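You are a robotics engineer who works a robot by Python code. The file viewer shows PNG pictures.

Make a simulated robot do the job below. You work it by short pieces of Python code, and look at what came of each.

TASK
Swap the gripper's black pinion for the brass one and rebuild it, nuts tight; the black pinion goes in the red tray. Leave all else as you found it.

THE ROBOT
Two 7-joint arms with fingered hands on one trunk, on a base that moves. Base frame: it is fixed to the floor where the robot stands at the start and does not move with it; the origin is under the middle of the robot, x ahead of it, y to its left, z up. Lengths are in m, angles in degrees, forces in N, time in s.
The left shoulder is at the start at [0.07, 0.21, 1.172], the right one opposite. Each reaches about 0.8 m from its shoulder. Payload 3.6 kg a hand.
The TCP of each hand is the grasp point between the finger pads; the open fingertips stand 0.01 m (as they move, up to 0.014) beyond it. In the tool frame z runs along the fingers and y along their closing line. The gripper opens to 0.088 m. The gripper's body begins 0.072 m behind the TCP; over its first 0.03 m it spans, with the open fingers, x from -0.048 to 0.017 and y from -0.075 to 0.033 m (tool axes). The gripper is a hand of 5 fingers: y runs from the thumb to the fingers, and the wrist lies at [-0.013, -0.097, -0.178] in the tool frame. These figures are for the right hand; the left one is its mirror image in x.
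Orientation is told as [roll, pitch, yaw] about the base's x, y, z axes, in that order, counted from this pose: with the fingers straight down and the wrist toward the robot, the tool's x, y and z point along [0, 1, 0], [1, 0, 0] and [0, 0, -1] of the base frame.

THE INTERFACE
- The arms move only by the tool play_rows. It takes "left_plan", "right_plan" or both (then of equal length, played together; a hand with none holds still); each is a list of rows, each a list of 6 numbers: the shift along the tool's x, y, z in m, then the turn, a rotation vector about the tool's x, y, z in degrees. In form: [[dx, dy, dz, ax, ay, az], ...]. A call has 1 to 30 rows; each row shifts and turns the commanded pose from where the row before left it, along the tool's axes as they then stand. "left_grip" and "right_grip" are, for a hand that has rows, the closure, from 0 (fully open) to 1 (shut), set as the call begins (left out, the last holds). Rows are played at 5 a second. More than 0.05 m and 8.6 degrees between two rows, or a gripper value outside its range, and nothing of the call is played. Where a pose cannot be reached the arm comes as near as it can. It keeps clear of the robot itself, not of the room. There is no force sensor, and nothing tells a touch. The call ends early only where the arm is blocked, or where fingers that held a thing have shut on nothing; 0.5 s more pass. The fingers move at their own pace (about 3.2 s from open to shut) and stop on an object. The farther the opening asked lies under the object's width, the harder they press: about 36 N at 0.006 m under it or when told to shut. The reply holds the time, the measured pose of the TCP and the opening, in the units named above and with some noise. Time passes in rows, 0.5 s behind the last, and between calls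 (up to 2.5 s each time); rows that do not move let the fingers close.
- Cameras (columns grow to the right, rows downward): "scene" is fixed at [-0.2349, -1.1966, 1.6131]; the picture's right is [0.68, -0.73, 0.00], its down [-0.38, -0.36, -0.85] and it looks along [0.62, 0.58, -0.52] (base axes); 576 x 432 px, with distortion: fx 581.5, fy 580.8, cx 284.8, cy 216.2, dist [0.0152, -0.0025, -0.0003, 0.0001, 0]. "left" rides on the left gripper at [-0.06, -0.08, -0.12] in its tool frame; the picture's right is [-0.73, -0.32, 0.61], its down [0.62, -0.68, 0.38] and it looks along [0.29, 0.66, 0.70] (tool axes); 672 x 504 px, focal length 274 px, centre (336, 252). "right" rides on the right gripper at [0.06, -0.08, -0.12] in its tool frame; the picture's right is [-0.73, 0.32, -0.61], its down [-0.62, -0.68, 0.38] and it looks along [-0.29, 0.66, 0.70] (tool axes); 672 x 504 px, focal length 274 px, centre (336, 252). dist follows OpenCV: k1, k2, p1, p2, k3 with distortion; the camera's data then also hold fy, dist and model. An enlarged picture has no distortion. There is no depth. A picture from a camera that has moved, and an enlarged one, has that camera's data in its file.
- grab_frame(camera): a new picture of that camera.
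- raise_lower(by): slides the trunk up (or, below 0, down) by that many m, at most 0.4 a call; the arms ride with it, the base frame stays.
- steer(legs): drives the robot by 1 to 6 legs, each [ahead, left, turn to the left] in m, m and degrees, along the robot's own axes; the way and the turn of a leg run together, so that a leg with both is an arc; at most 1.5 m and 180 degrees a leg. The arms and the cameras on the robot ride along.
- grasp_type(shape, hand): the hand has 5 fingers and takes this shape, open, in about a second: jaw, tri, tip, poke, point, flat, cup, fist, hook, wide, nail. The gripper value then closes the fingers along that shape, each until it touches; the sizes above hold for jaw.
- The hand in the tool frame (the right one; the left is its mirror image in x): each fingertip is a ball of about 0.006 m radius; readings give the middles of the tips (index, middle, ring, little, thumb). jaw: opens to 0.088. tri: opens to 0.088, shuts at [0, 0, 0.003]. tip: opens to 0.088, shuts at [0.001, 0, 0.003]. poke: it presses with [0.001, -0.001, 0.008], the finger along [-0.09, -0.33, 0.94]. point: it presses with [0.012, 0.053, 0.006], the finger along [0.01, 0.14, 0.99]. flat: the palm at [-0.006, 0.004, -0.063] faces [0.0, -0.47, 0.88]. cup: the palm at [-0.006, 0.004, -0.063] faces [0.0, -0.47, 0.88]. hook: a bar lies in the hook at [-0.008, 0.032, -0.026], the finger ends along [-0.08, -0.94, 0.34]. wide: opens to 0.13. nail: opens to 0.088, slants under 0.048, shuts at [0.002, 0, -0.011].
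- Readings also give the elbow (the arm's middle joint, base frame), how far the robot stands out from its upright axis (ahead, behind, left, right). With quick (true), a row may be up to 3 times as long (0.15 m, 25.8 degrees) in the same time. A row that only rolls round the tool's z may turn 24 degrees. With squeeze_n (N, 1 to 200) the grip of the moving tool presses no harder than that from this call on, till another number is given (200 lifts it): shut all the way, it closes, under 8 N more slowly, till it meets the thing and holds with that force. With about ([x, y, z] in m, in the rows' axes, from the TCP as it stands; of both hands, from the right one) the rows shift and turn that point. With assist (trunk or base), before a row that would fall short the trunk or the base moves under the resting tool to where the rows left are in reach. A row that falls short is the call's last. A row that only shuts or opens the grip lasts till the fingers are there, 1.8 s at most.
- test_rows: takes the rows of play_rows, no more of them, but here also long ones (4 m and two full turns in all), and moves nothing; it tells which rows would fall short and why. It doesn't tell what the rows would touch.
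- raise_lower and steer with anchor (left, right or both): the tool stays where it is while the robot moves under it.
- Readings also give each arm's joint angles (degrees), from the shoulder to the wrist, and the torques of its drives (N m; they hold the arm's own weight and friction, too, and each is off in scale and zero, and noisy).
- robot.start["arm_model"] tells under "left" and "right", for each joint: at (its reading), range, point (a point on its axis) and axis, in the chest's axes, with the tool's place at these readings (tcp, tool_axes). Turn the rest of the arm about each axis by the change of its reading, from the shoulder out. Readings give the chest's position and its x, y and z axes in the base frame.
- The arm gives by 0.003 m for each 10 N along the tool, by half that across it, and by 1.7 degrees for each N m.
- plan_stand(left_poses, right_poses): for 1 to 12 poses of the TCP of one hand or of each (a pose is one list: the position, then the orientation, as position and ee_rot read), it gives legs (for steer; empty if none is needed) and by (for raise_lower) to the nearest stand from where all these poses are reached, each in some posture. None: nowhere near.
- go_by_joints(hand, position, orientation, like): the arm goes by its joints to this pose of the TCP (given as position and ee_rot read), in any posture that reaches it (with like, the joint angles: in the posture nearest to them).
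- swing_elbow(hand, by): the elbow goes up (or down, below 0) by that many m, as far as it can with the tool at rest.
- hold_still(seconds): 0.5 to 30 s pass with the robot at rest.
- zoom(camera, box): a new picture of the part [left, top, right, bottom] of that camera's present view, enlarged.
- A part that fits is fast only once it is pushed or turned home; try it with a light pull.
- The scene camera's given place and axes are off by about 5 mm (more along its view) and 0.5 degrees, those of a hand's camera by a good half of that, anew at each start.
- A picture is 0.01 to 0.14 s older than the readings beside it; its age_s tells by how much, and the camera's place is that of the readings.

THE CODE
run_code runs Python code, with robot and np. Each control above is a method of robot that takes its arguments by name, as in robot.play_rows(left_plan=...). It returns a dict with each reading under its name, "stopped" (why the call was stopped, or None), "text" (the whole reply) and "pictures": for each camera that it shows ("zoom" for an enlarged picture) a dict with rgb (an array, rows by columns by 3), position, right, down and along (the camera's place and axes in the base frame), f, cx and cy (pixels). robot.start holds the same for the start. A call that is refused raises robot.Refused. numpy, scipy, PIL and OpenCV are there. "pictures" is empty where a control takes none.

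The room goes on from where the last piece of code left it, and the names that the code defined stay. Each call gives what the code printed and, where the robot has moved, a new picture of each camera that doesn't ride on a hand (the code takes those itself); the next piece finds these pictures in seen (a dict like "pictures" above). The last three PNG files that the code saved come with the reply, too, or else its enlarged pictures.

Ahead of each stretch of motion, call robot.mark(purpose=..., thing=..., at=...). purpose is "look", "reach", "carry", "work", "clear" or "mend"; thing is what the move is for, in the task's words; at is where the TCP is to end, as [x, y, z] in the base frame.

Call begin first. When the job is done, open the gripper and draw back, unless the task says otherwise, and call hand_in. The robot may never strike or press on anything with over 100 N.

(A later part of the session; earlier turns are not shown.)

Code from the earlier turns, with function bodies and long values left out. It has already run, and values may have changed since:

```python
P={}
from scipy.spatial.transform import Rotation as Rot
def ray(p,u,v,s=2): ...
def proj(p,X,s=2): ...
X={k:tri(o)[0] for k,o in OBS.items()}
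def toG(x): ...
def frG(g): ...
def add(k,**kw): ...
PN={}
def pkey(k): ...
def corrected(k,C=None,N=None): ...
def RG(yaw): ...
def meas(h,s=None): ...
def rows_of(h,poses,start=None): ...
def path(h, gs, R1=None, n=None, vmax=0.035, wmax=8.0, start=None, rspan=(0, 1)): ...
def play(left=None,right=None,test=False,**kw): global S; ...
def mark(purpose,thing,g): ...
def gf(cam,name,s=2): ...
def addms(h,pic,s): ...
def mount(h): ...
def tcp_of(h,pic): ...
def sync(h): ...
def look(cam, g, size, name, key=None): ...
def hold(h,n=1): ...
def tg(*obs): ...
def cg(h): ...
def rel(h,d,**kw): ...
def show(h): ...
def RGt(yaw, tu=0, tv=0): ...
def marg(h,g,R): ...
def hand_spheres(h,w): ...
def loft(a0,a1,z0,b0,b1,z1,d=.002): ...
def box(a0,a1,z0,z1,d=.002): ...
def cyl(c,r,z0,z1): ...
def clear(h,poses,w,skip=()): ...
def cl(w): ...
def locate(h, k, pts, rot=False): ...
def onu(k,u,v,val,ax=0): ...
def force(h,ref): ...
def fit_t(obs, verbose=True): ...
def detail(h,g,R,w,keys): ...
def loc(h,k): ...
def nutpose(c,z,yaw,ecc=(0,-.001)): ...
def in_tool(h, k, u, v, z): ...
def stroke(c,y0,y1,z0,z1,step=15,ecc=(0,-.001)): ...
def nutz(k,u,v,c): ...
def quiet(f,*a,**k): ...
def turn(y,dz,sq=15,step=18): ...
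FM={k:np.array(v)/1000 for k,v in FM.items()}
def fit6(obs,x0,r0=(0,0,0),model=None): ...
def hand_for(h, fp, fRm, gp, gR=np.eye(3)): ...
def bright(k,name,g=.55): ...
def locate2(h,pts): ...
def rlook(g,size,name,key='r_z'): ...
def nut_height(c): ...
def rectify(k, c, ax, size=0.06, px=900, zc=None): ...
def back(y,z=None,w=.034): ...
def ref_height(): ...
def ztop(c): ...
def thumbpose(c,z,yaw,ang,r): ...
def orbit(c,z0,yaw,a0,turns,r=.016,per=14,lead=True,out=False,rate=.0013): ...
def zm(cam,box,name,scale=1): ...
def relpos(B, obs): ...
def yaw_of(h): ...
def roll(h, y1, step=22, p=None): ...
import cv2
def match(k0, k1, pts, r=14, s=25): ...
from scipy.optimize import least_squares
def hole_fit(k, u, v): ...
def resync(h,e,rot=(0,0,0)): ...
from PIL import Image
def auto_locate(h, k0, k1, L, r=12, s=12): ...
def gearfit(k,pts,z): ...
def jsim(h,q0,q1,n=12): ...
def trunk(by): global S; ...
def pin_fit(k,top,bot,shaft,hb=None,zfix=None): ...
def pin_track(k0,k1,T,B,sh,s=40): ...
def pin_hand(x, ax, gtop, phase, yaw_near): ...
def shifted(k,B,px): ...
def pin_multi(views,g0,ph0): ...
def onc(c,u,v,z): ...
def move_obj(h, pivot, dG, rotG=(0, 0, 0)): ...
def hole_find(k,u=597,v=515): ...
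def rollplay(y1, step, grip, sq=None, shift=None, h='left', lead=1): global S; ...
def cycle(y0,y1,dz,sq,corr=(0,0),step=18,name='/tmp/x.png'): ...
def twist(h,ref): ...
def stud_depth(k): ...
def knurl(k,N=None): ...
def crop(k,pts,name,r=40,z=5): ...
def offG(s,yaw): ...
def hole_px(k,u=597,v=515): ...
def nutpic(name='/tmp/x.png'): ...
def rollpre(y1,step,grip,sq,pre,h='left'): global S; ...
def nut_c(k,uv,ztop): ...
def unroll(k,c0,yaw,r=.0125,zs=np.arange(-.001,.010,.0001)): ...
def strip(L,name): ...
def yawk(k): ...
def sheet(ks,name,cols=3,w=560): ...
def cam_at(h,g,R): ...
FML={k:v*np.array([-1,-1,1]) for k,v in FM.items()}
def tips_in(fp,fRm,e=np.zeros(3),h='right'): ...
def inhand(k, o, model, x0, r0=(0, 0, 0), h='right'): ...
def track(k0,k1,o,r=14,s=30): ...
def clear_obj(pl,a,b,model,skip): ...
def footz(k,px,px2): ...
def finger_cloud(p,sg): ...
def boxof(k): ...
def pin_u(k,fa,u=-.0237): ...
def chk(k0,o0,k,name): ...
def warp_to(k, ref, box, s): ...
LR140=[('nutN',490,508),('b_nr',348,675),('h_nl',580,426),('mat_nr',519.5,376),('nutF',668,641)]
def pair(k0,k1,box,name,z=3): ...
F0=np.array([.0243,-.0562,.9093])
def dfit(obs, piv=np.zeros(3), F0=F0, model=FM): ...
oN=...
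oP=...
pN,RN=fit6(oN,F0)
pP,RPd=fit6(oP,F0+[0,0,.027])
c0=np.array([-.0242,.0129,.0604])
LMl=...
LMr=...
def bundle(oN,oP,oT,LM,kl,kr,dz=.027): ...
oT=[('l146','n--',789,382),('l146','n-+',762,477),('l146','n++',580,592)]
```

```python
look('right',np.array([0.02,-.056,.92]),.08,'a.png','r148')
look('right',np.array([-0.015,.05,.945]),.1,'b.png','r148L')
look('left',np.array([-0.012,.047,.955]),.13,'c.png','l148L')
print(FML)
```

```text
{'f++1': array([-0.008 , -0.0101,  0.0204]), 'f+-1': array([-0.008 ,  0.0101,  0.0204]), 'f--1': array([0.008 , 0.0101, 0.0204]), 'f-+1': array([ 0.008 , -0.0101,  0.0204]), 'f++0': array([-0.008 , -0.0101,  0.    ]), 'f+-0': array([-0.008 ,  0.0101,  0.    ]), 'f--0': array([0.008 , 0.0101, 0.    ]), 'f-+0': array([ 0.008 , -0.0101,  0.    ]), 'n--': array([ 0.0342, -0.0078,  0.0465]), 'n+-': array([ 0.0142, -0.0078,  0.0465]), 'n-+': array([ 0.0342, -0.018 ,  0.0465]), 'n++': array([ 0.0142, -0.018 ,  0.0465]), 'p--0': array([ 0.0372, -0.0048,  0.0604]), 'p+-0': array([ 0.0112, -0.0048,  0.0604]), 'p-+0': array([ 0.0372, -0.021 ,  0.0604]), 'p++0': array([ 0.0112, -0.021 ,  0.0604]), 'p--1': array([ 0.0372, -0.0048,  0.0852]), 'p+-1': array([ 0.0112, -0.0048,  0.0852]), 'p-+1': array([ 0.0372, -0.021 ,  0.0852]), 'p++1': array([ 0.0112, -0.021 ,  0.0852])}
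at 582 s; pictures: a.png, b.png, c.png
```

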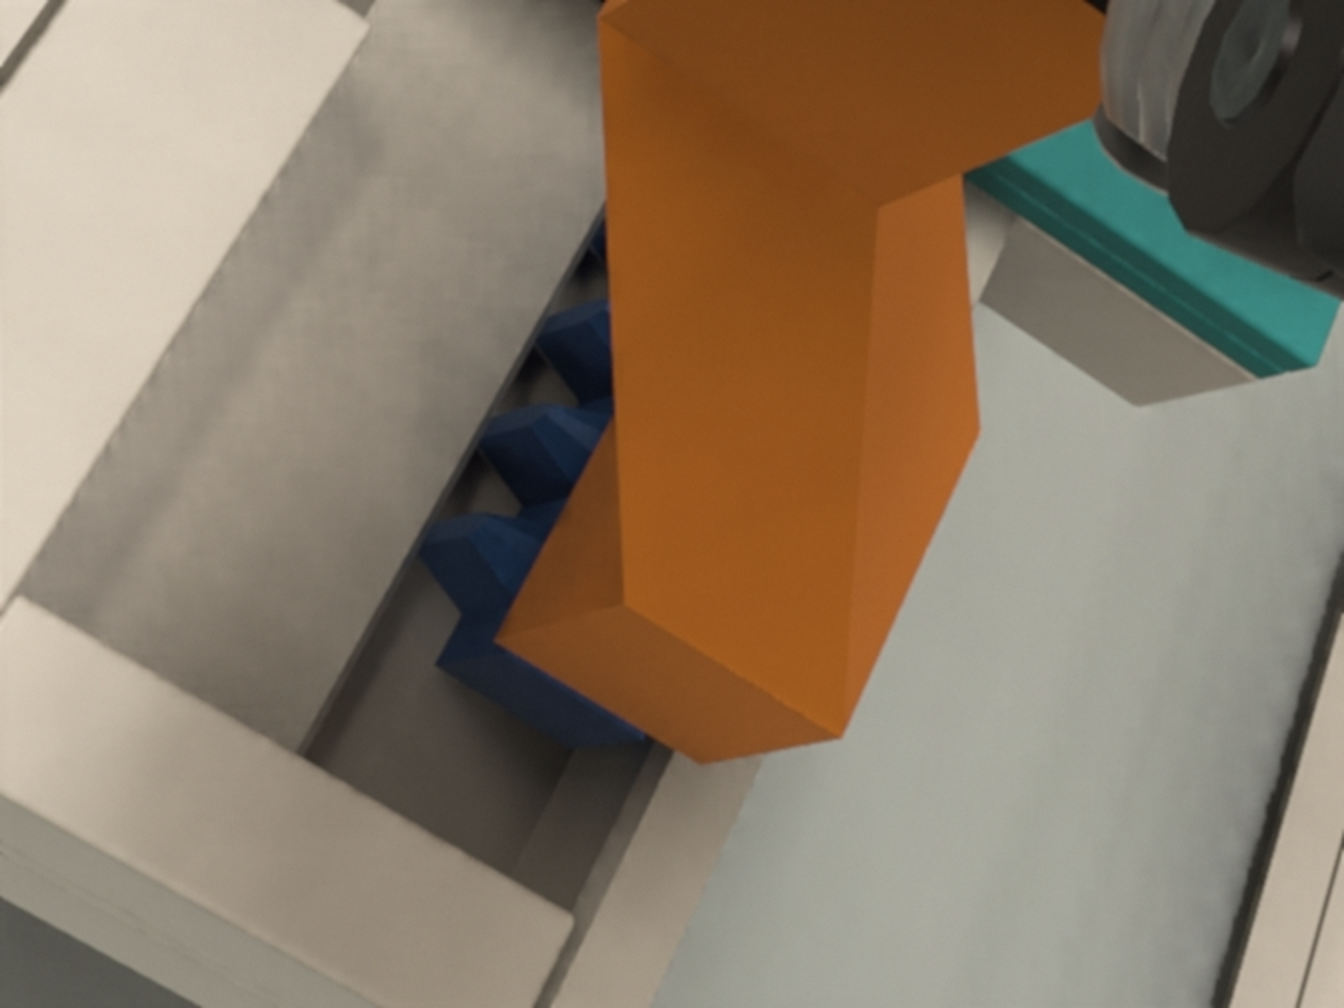

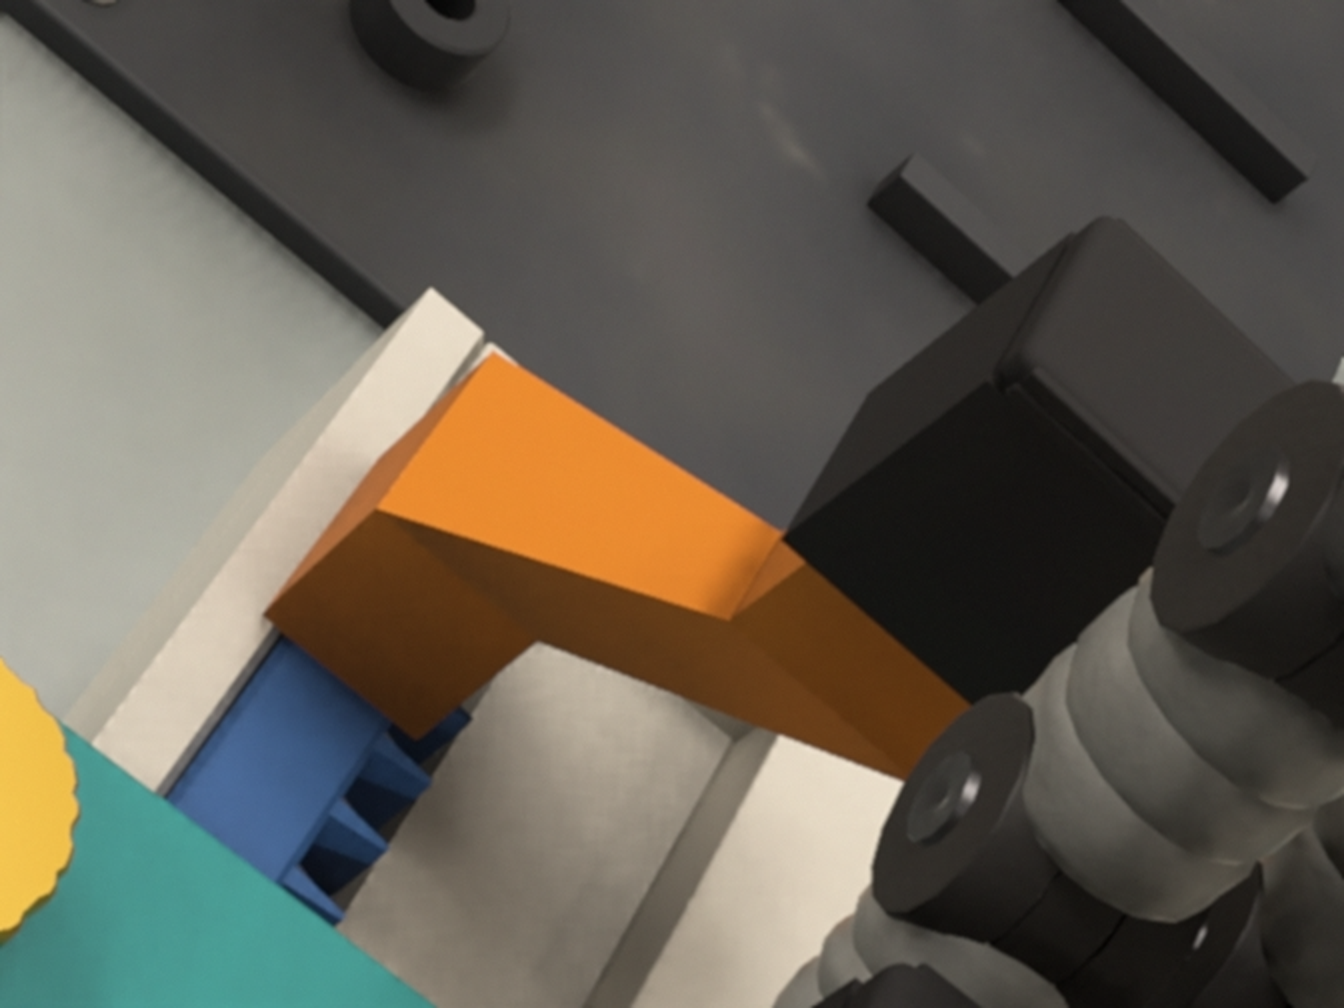

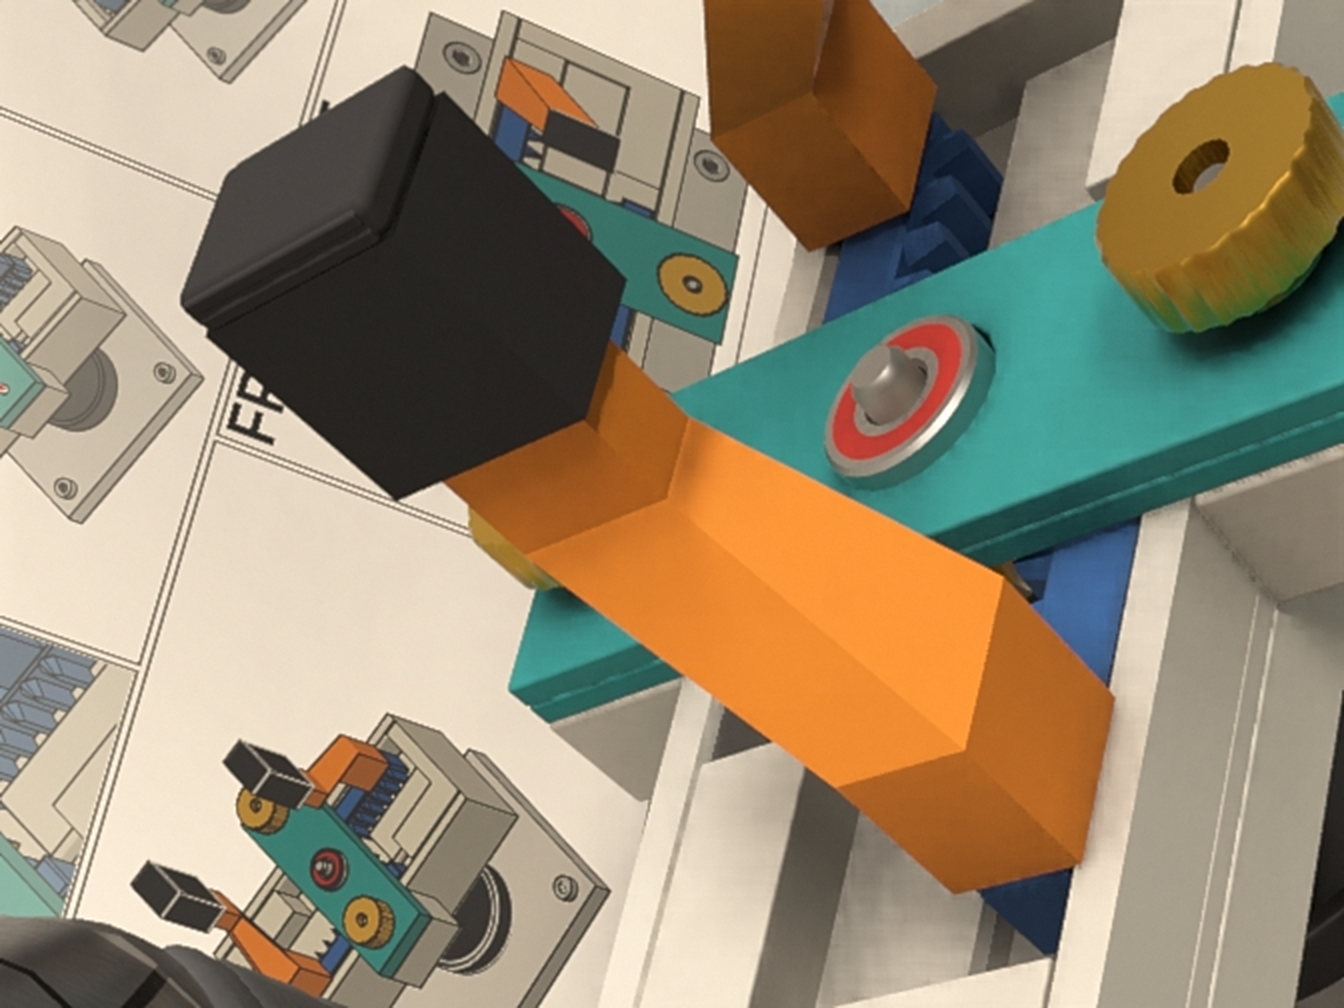

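```python
oR=oN[:-1]+[('r148','f--0',495,640),('r148','f+-0',701,765),('r148','f+-1',843,739),('r148','f--1',624,604),('r148','f++1',980,432),('r148','n--',600,17),('r148','n+-',878,208)]
oL=[('r148L','f++0',265,613),('r148L','f++1',378,510),('r148L','f+-1',493,352),('r148L','f-+0',416,740),('r148L','n++',729,620),('r148L','p++0',782,539),('r148L','p+-0',877,386),('r148L','p++1',993,381),
    ('l148L','f++0',1114,699),('l148L','f+-0',1080,862),('l148L','f--0',954,894),('l148L','f++1',1003,576),('l148L','f+-1',965,750),('l148L','f--1',836,788),('l148L','n++',689,418),('l148L','n+-',668,498),('l148L','n--',526,554),('l148L','p++0',626,282),('l148L','p+-0',585,420),('l148L','p--0',396,500),('l148L','p++1',443,92),('l148L','p--1',207,335)]
FL0=np.array([-.0236,.0531,.9096])
def bundle2(bodies,LM,kl,kr):
    def f(x):
        N={pkey(kl):x[0:6],pkey(kr):x[6:12]}; r=[]
        def add(k,Xw,u,v,w=1):
            o,d=ray(corrected(k,N=N),u,v); r.extend(w*1000*(np.eye(3)-np.outer(d,d))@(Xw-o))
        for k,n,u,v in LM: add(k,X[n],u,v,.5)
        for i,(ob,M,p0) in enumerate(bodies):
            y=x[12+6*i:18+6*i]; R=Rot.from_rotvec(y[3:])
            for k,n,u,v in ob: add(k,frG(y[:3]+R.apply(M[n])),u,v)
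        for i in (0,6): r.extend(x[i:i+3]*1000*.15); r.extend(np.degrees(x[i+3:i+6])*1.0)
        return np.array(r)
    s=least_squares(f,np.r_[np.zeros(12),np.concatenate([np.r_[b[2],0,0,0] for b in bodies])],loss='soft_l1',f_scale=.2,x_scale=1e-3); x=s.x
    print('cams',np.round(x[:12]*np.tile([1e3]*3+[57.3]*3,2),2))
    for i in range(len(bodies)): print('body',i,np.round(x[12+6*i:15+6*i]*1000,1),np.round(np.degrees(x[15+6*i:18+6*i]),2))
    print('res',np.round(np.linalg.norm(s.fun[:-12].reshape(-1,3),axis=1),1)); PN[pkey(kl)]=x[0:6]; PN[pkey(kr)]=x[6:12]; return x
for n in ('--','-+','++','+-'): FM['t'+n]=FM['n'+n]+[0,0,.036]
oT2=[(k,'t'+n[1:],u,v) for k,n,u,v in oT]
xb=bundle2([(oR+oT2,FM,F0),(oL,FML,FL0),(oP[:-1],FM,F0+[0,0,.027])],LMl+LMr+[('r148L','h_nl',431,287)],'l147','r147')
# rack teeth, back-projected on the plane of the rack's top
def onz(k,u,v,z):
    o,d=ray(corrected(k),u,v); return toG(o+d*(z-o[2])/d[2])*1000
for u,v in [(419,550),(480,446),(536,342),(436,663)]: print('right rack',np.round(onz('r148',u,v,.906),1))
for u,v in [(431,778),(387,846),(343,915),(472,716)]: print('left rack',np.round(onz('r148L',u,v,.906),1))
```

```text
cams [-0.16  0.55 -0.48  0.05 -0.18  0.04  0.61  0.9  -0.8  -0.19 -0.12  0.  ]
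body 0 [ 24.6 -56.6 911.1] [-1.39 -1.75 -0.67]
body 1 [-23.3  53.4 909.1] [ 0.1  -0.45 -0.63]
body 2 [ 25.7 -56.  939. ] [-1.   -1.91  0.  ]
res [0.2 0.2 0.2 0.3 0.2 0.1 0.6 0.2 0.2 0.3 0.6 0.2 0.1 0.2 0.2 0.  0.1 0.5 0.2 0.2 0.2 0.1 0.1 0.4 0.1 0.2 0.4 0.2 0.1 0.1 0.1 0.2 0.2 0.3 0.1 0.2 0.2
 0.1 0.3 0.8 0.5 0.3 0.3 0.3 0.6 0.2 0.4 0.3 0.3 0.2 0.2 0.2 0.2 0.7 0.8 0.3 0.3 0.  0.1 0.1]
right rack [ 10.2 -63.1 906. ]
right rack [ 10.4 -55.7 906. ]
right rack [ 10.3 -48.2 906. ]
right rack [ 14.9 -68.3 906. ]
left rack [-11.8  43.1 906. ]
left rack [-11.9  35.  906. ]
left rack [-11.9  27.  906. ]
left rack [-11.7  50.9 906. ]
at 582 s; pictures: none, as the robot has not moved
```

```python
look('scene',np.array([0,0,.95]),.2,'a.png','s148')
sheet(['s5','s100','s110','s130','s140','s148'],'b.png',cols=3,w=672)
sheet(['r98','r99','l99','r100','r101','l100','l110','l130','l140'],'c.png',cols=3,w=600)
```

```text
at 582 s; pictures: a.png, c.png
```

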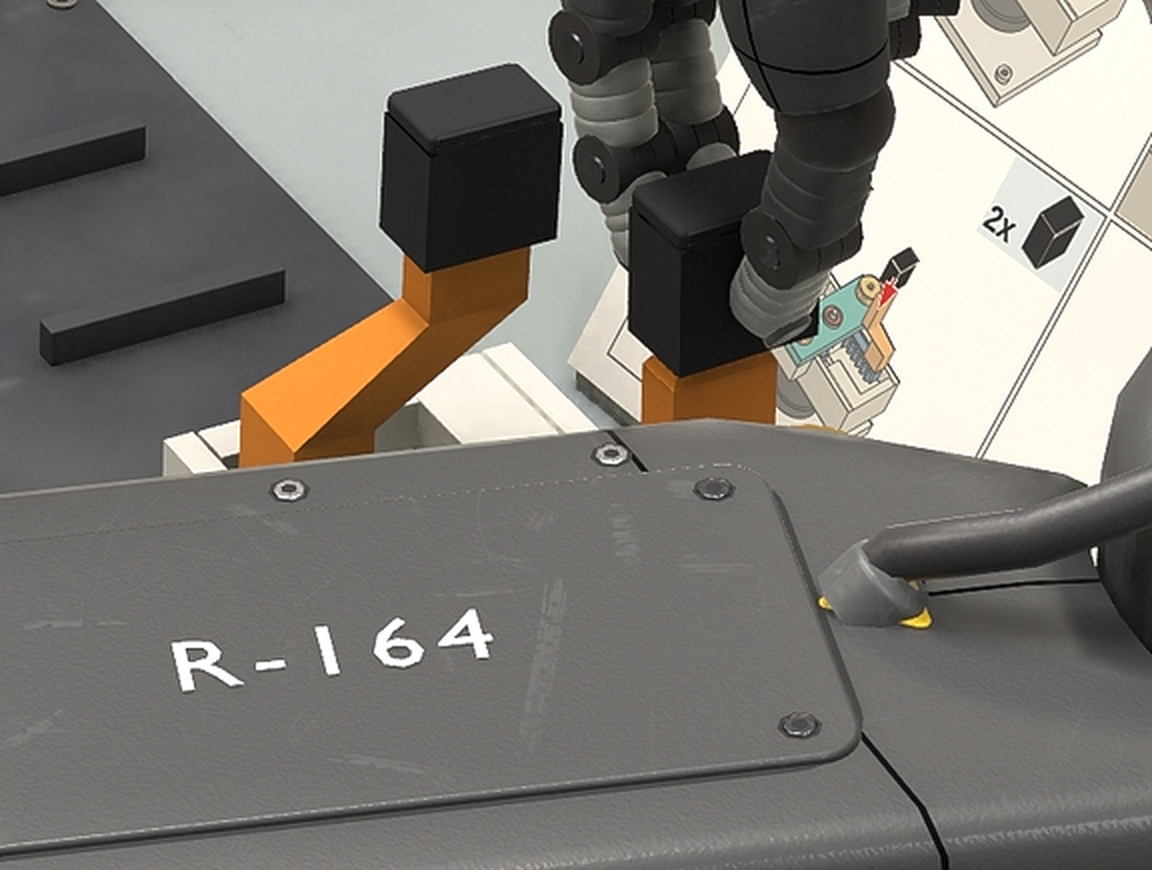

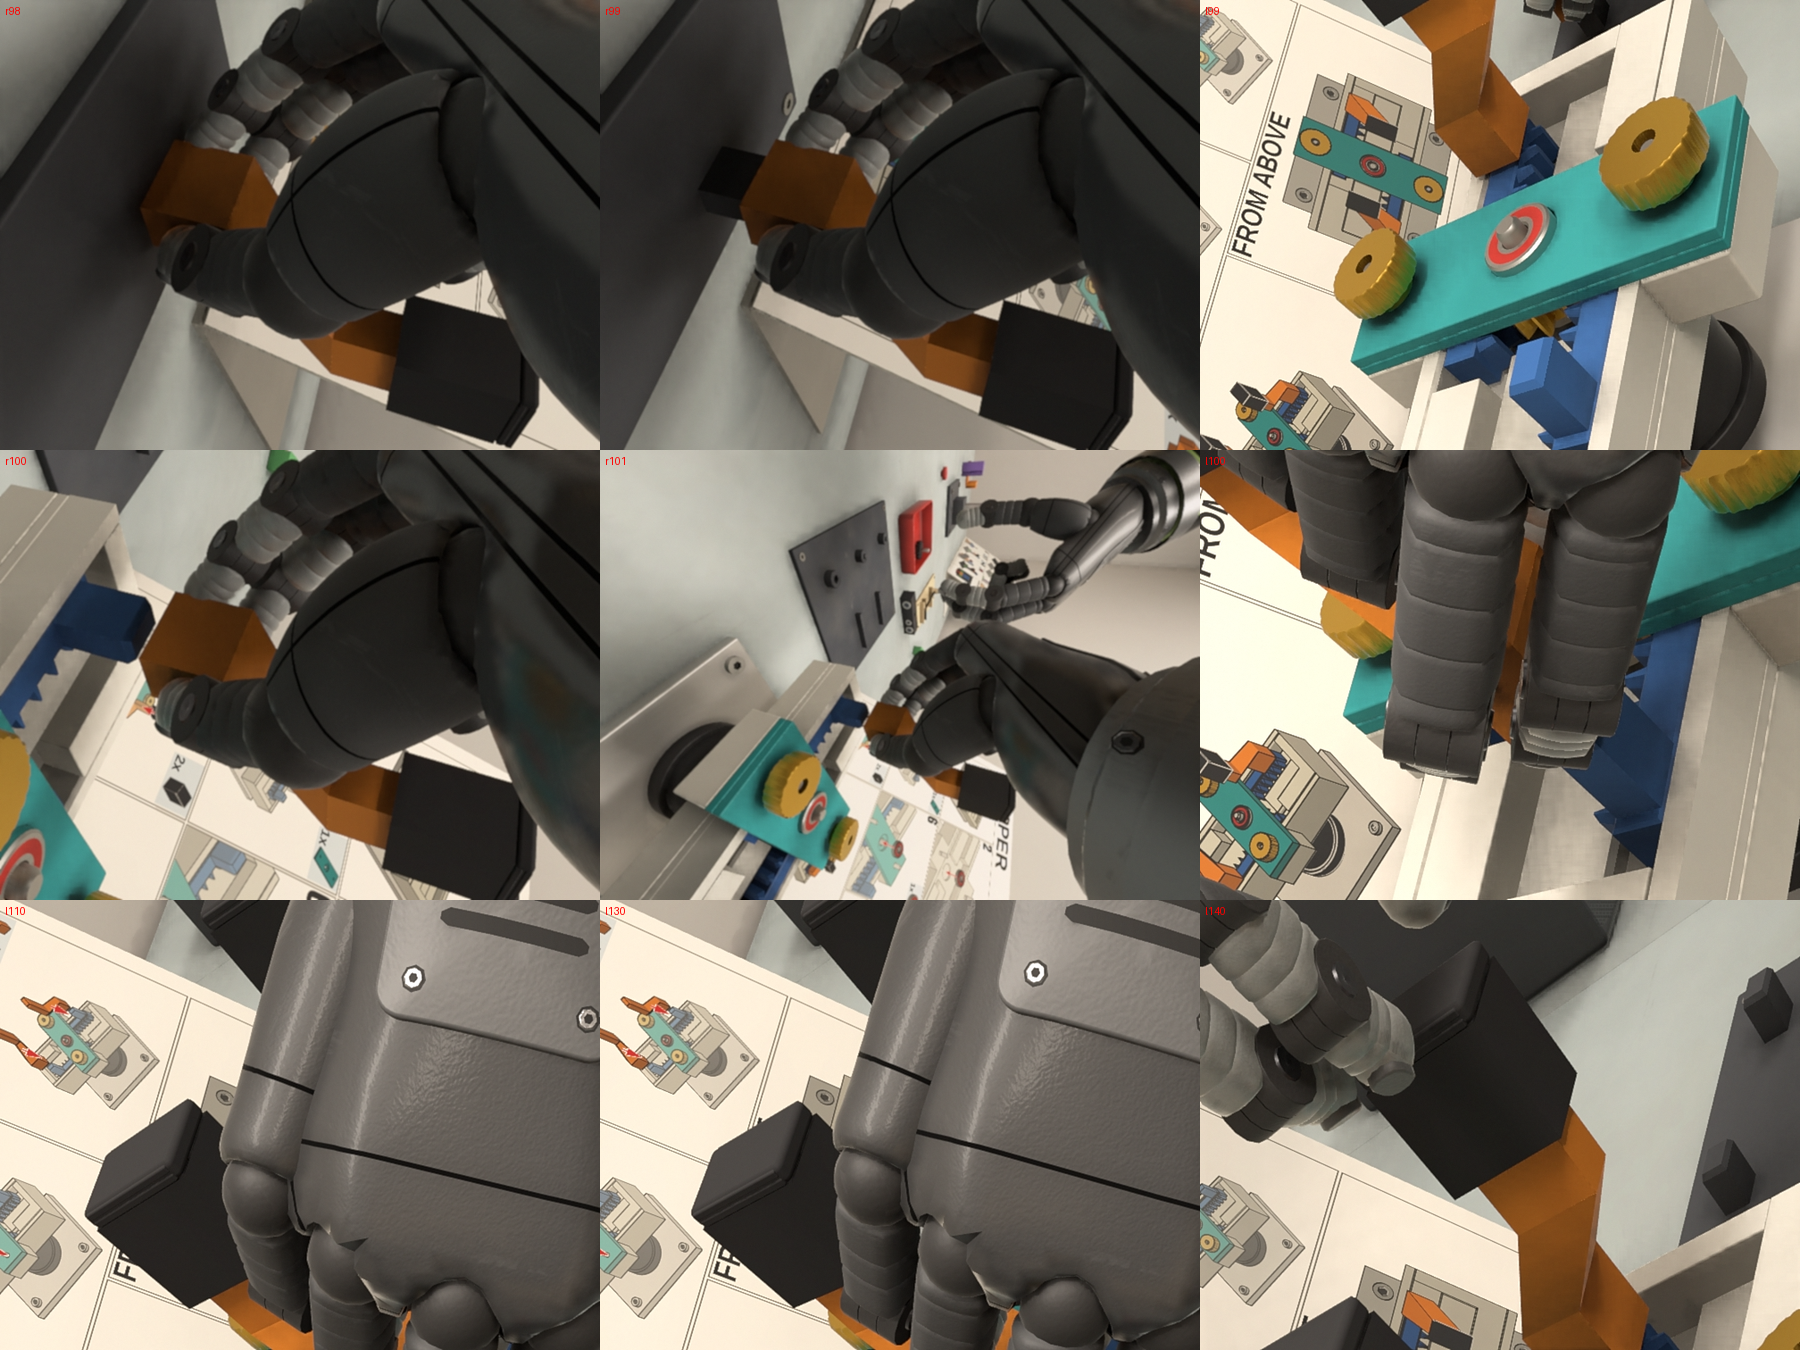

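```python
P['l149']=zm('left',boxof('l99'),None,2)
print(P['l99']['position'],P['l149']['position'])
pair('l99','l149',(420,0,860,520),'a.png',2)
sheet(['s5','s95','s99','s100','s130','s140'],'b.png',cols=3,w=600)
sheet(['l84','l86','l88','l89','l90','l91','l92','l96','l99'],'c.png',cols=3,w=600)
```

```text
[ 0.4536 -0.3566  1.0833] [ 0.4533 -0.3549  1.0836]
at 582 s; pictures: a.png, b.png, c.png
```

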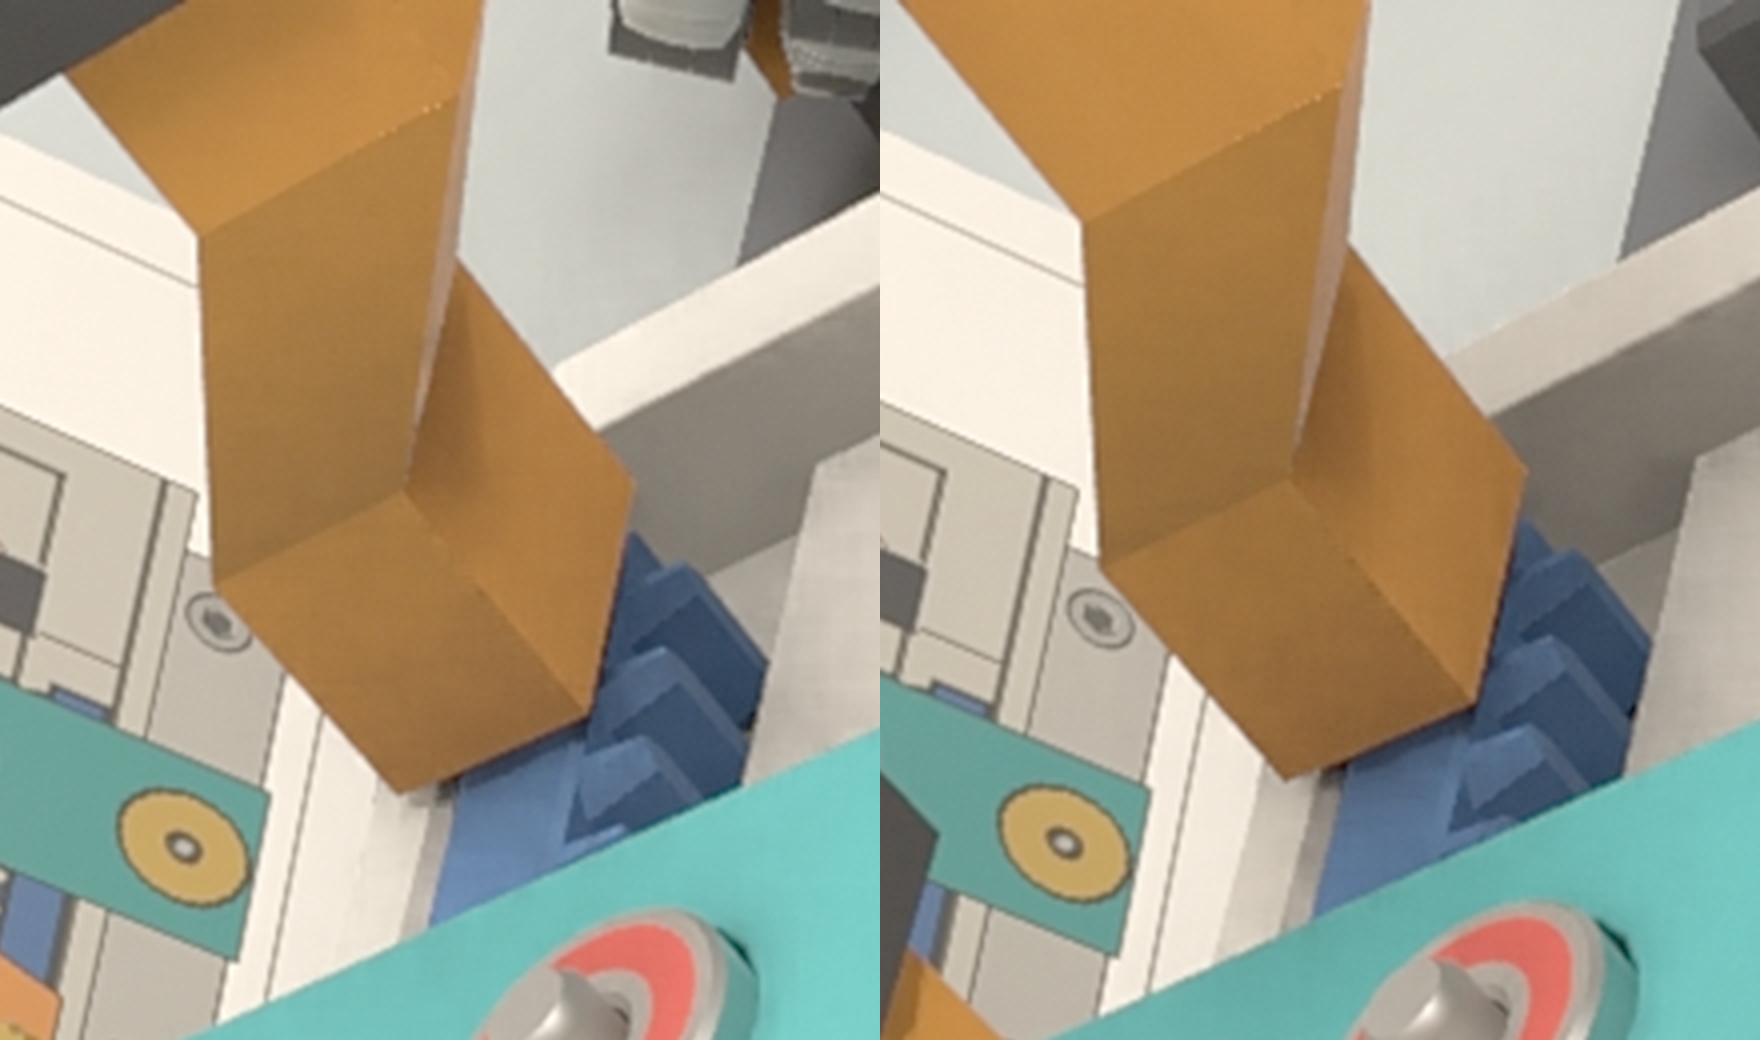

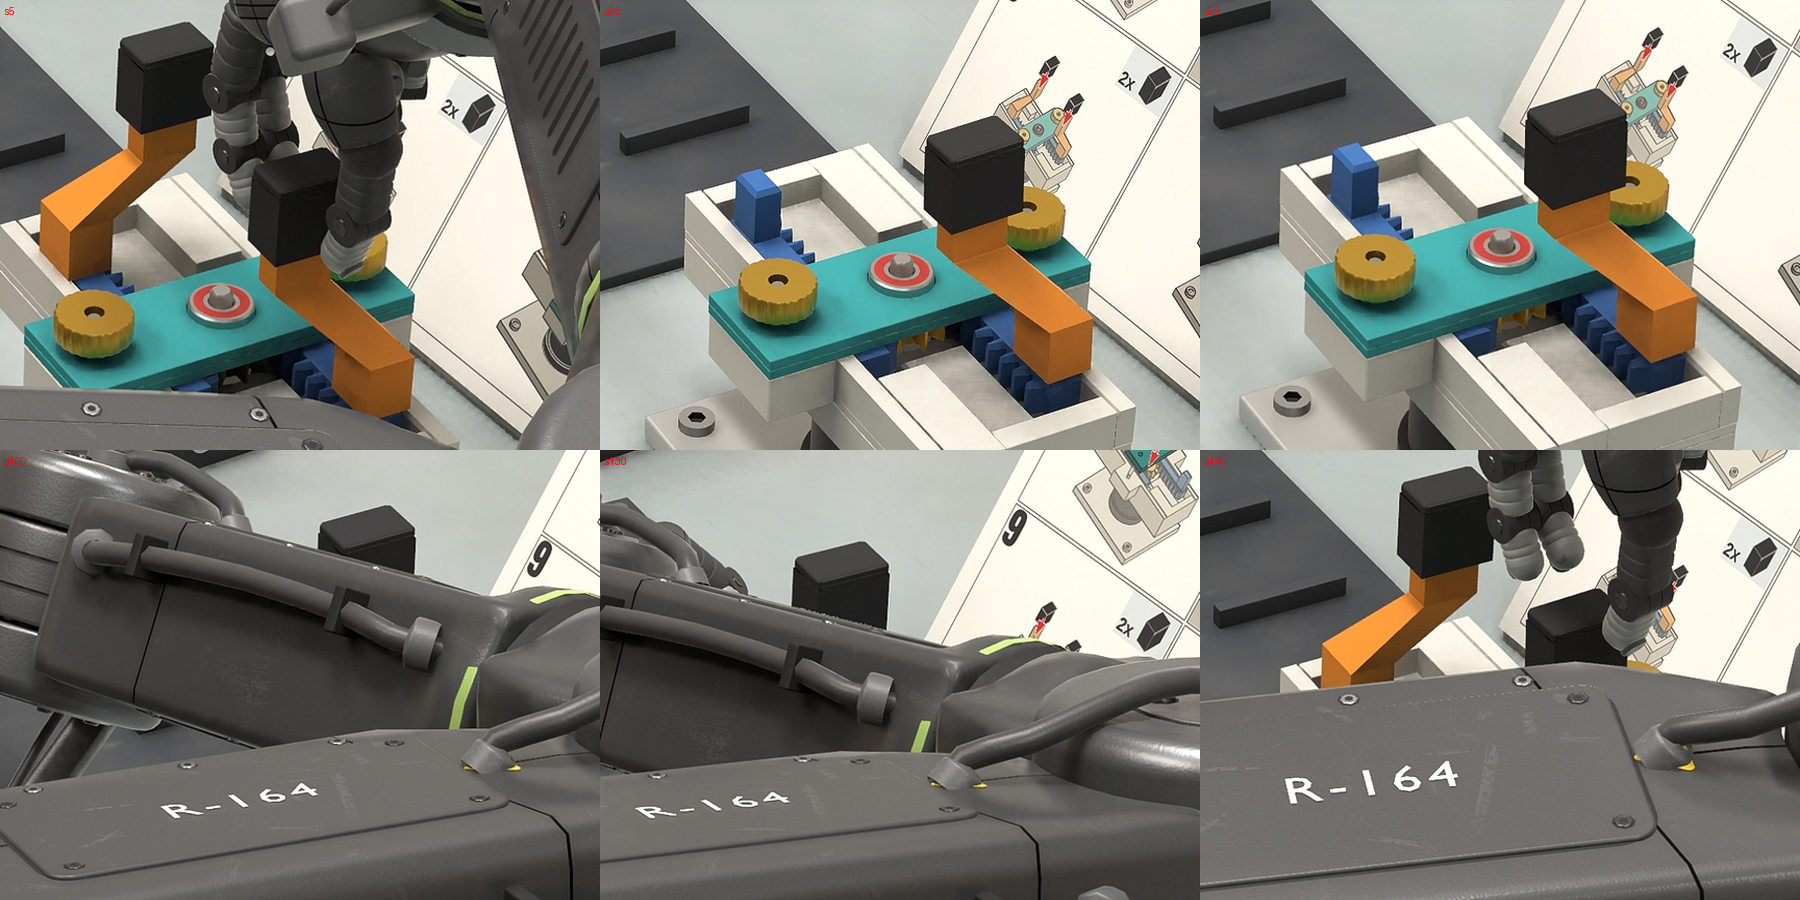

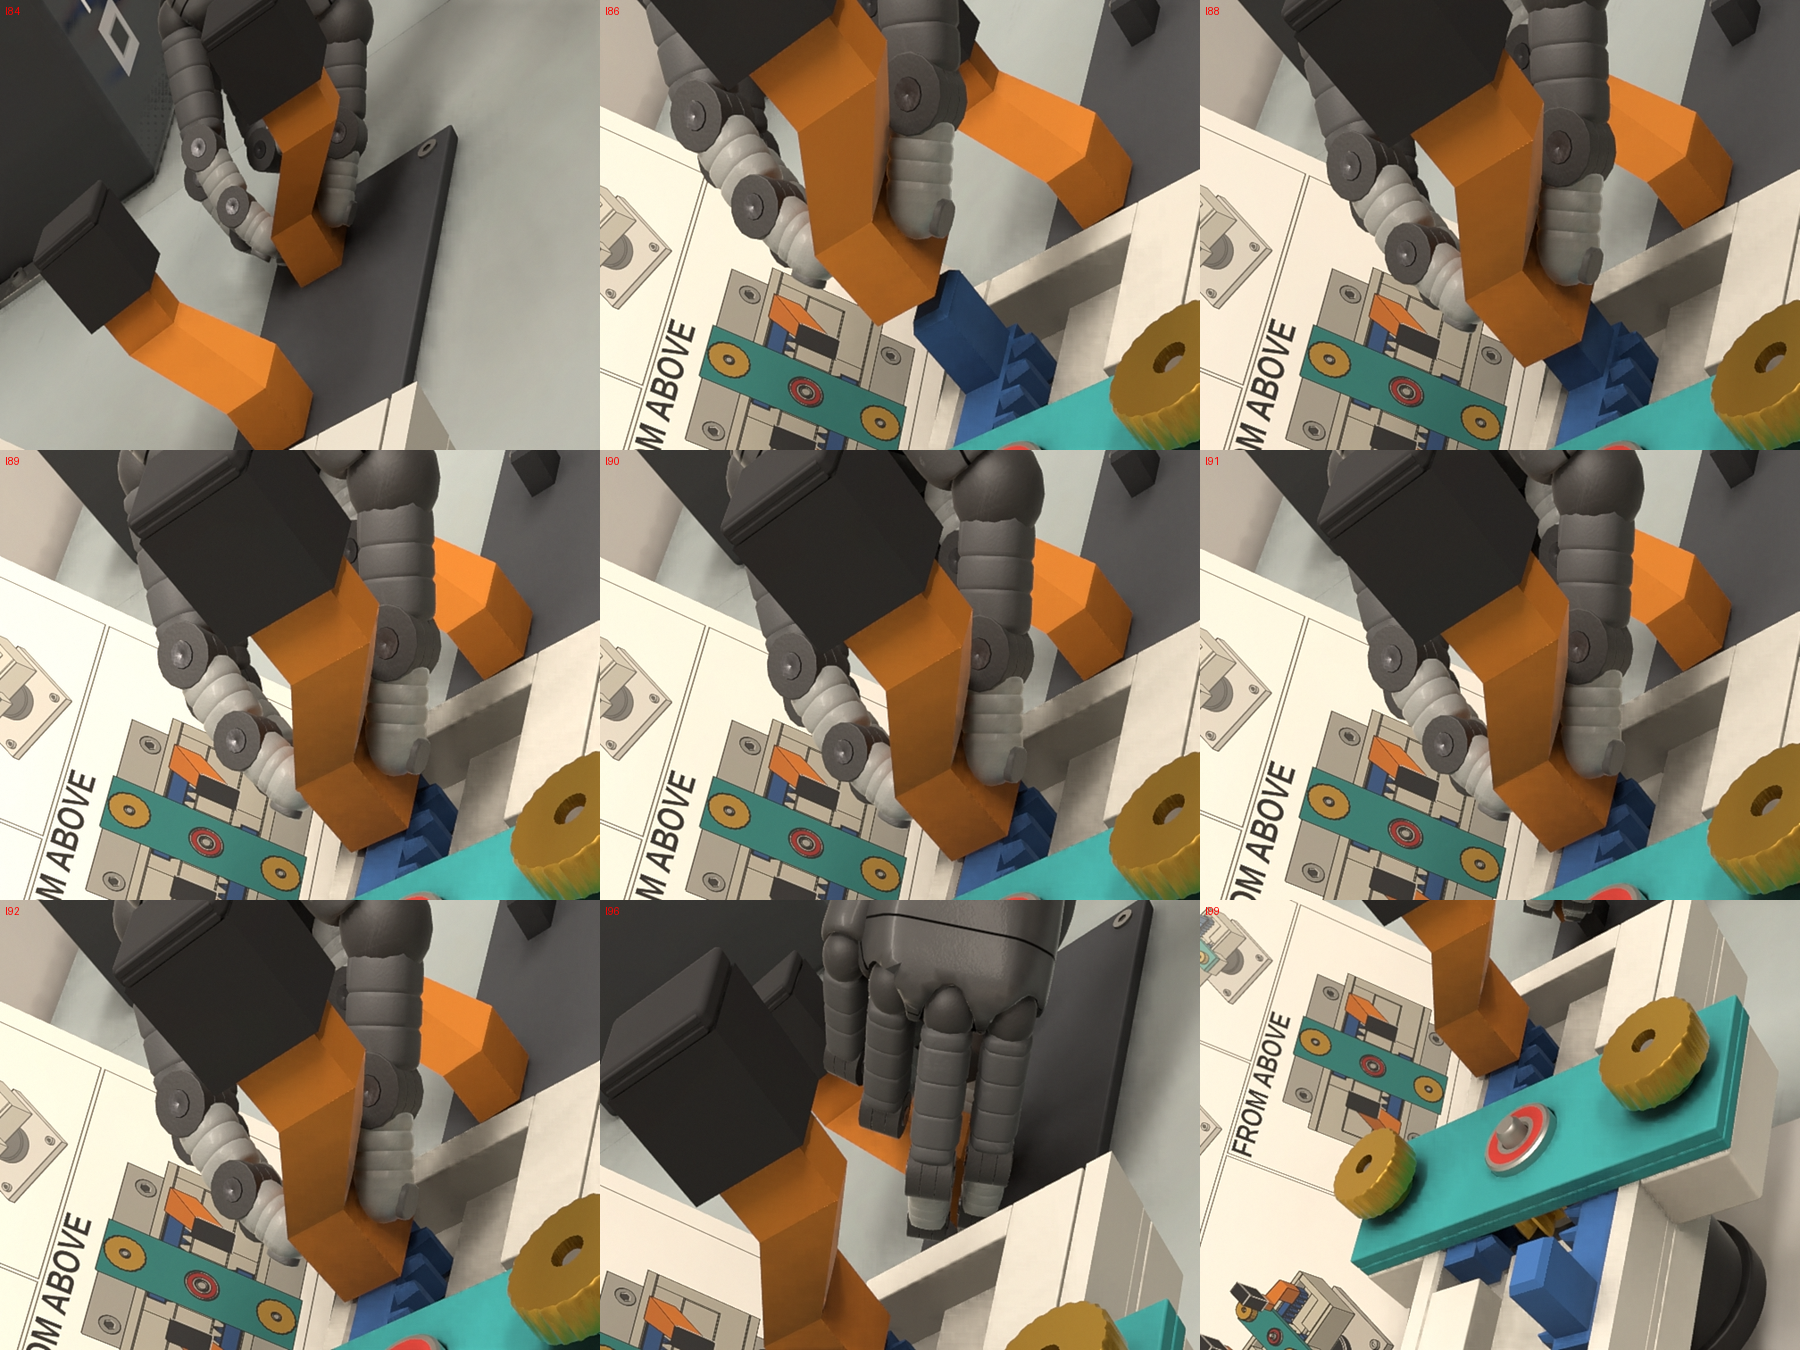

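```python
box=(460,260,840,840)
A=warp_to('s5','s5',box,2); B=warp_to('s99','s5',box,2)
Image.fromarray(np.hstack([A,B])).save('a.png')
g=lambda a:cv2.cvtColor(a,cv2.COLOR_RGB2GRAY)
Image.fromarray((((np.dstack([g(A),g(B),g(B)])/255.)**.6)*255).astype(np.uint8)).save('b.png')
for n in ['f--0','f+-0','f--1','f+-1','n--','n+-','p--0','p--1']: print(n,np.round((proj(corrected('s5'),frG(F0+FM[n]))-box[:2])*2))
```

```text
f--0 [ 496. 1117.]
f+-0 [ 660. 1065.]
f--1 [515. 918.]
f+-1 [680. 866.]
n-- [144. 624.]
n+- [355. 561.]
p--0 [143. 512.]
p--1 [162. 255.]
at 582 s; pictures: a.png, b.png
```

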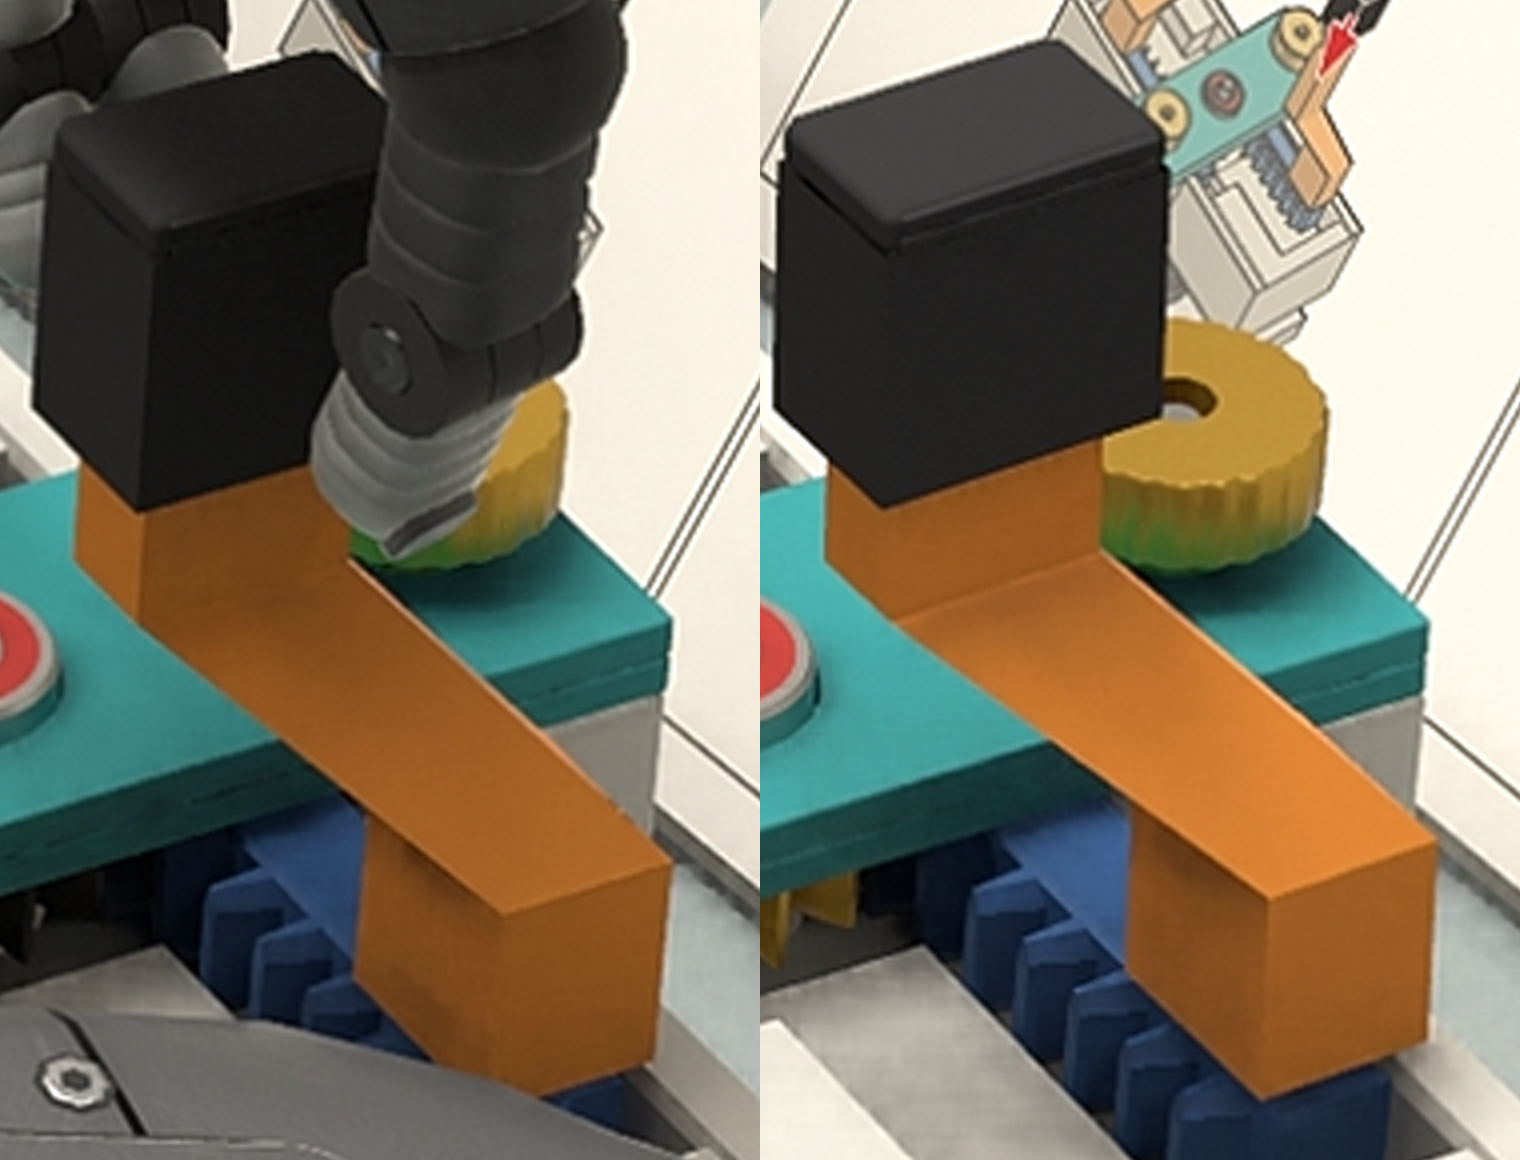

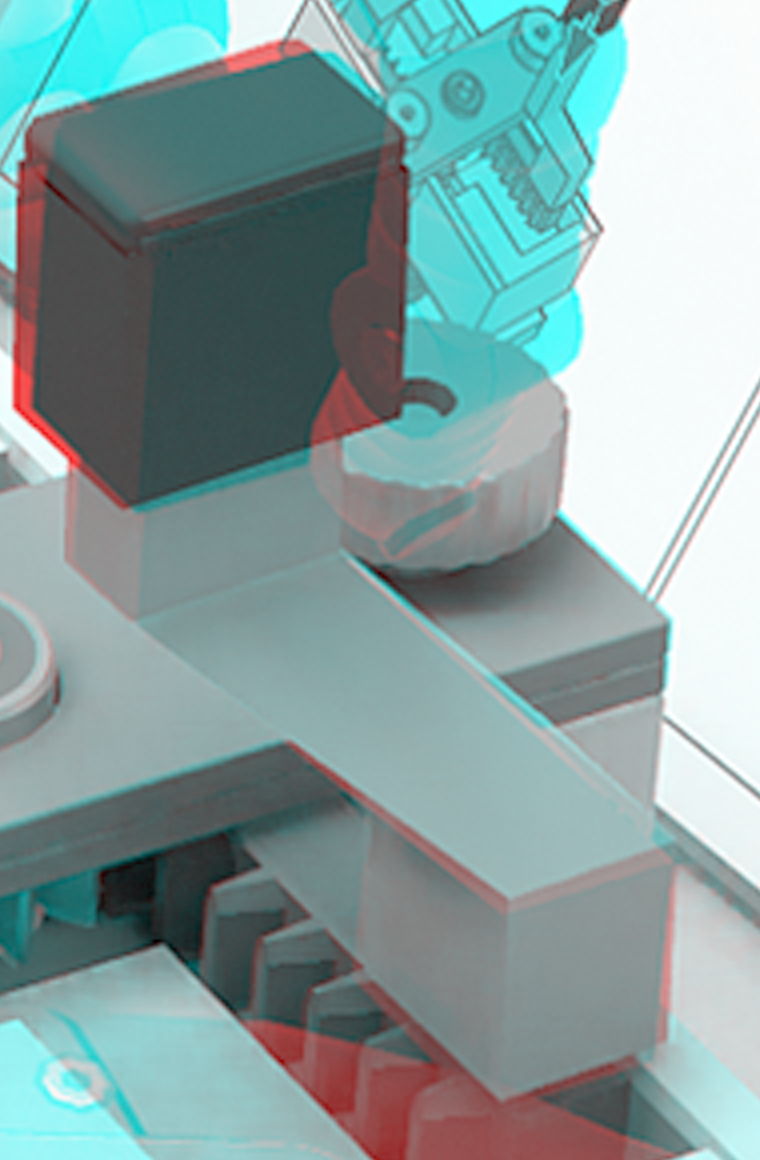

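```python
box=(600,640,840,860)
ims=[warp_to(k,'s5',box,2.5) for k in ('s5','s95','s99')]
Image.fromarray(((np.hstack(ims)/255.)**.7*255).astype(np.uint8)).save('a.png')
box=(720,680,1060,1000)
ims=[warp_to(k,'l90',box,1.7) for k in ('l89','l90','l91','l92','l99','l146f')]
Image.fromarray(((np.vstack([np.hstack(ims[:3]),np.hstack(ims[3:])])/255.)**.6*255).astype(np.uint8)).save('b.png')
sheet(['r88','r89','r90','r91','r92','r93'],'c.png',cols=3,w=600)
```

```text
at 582 s; pictures: a.png, b.png, c.png
```

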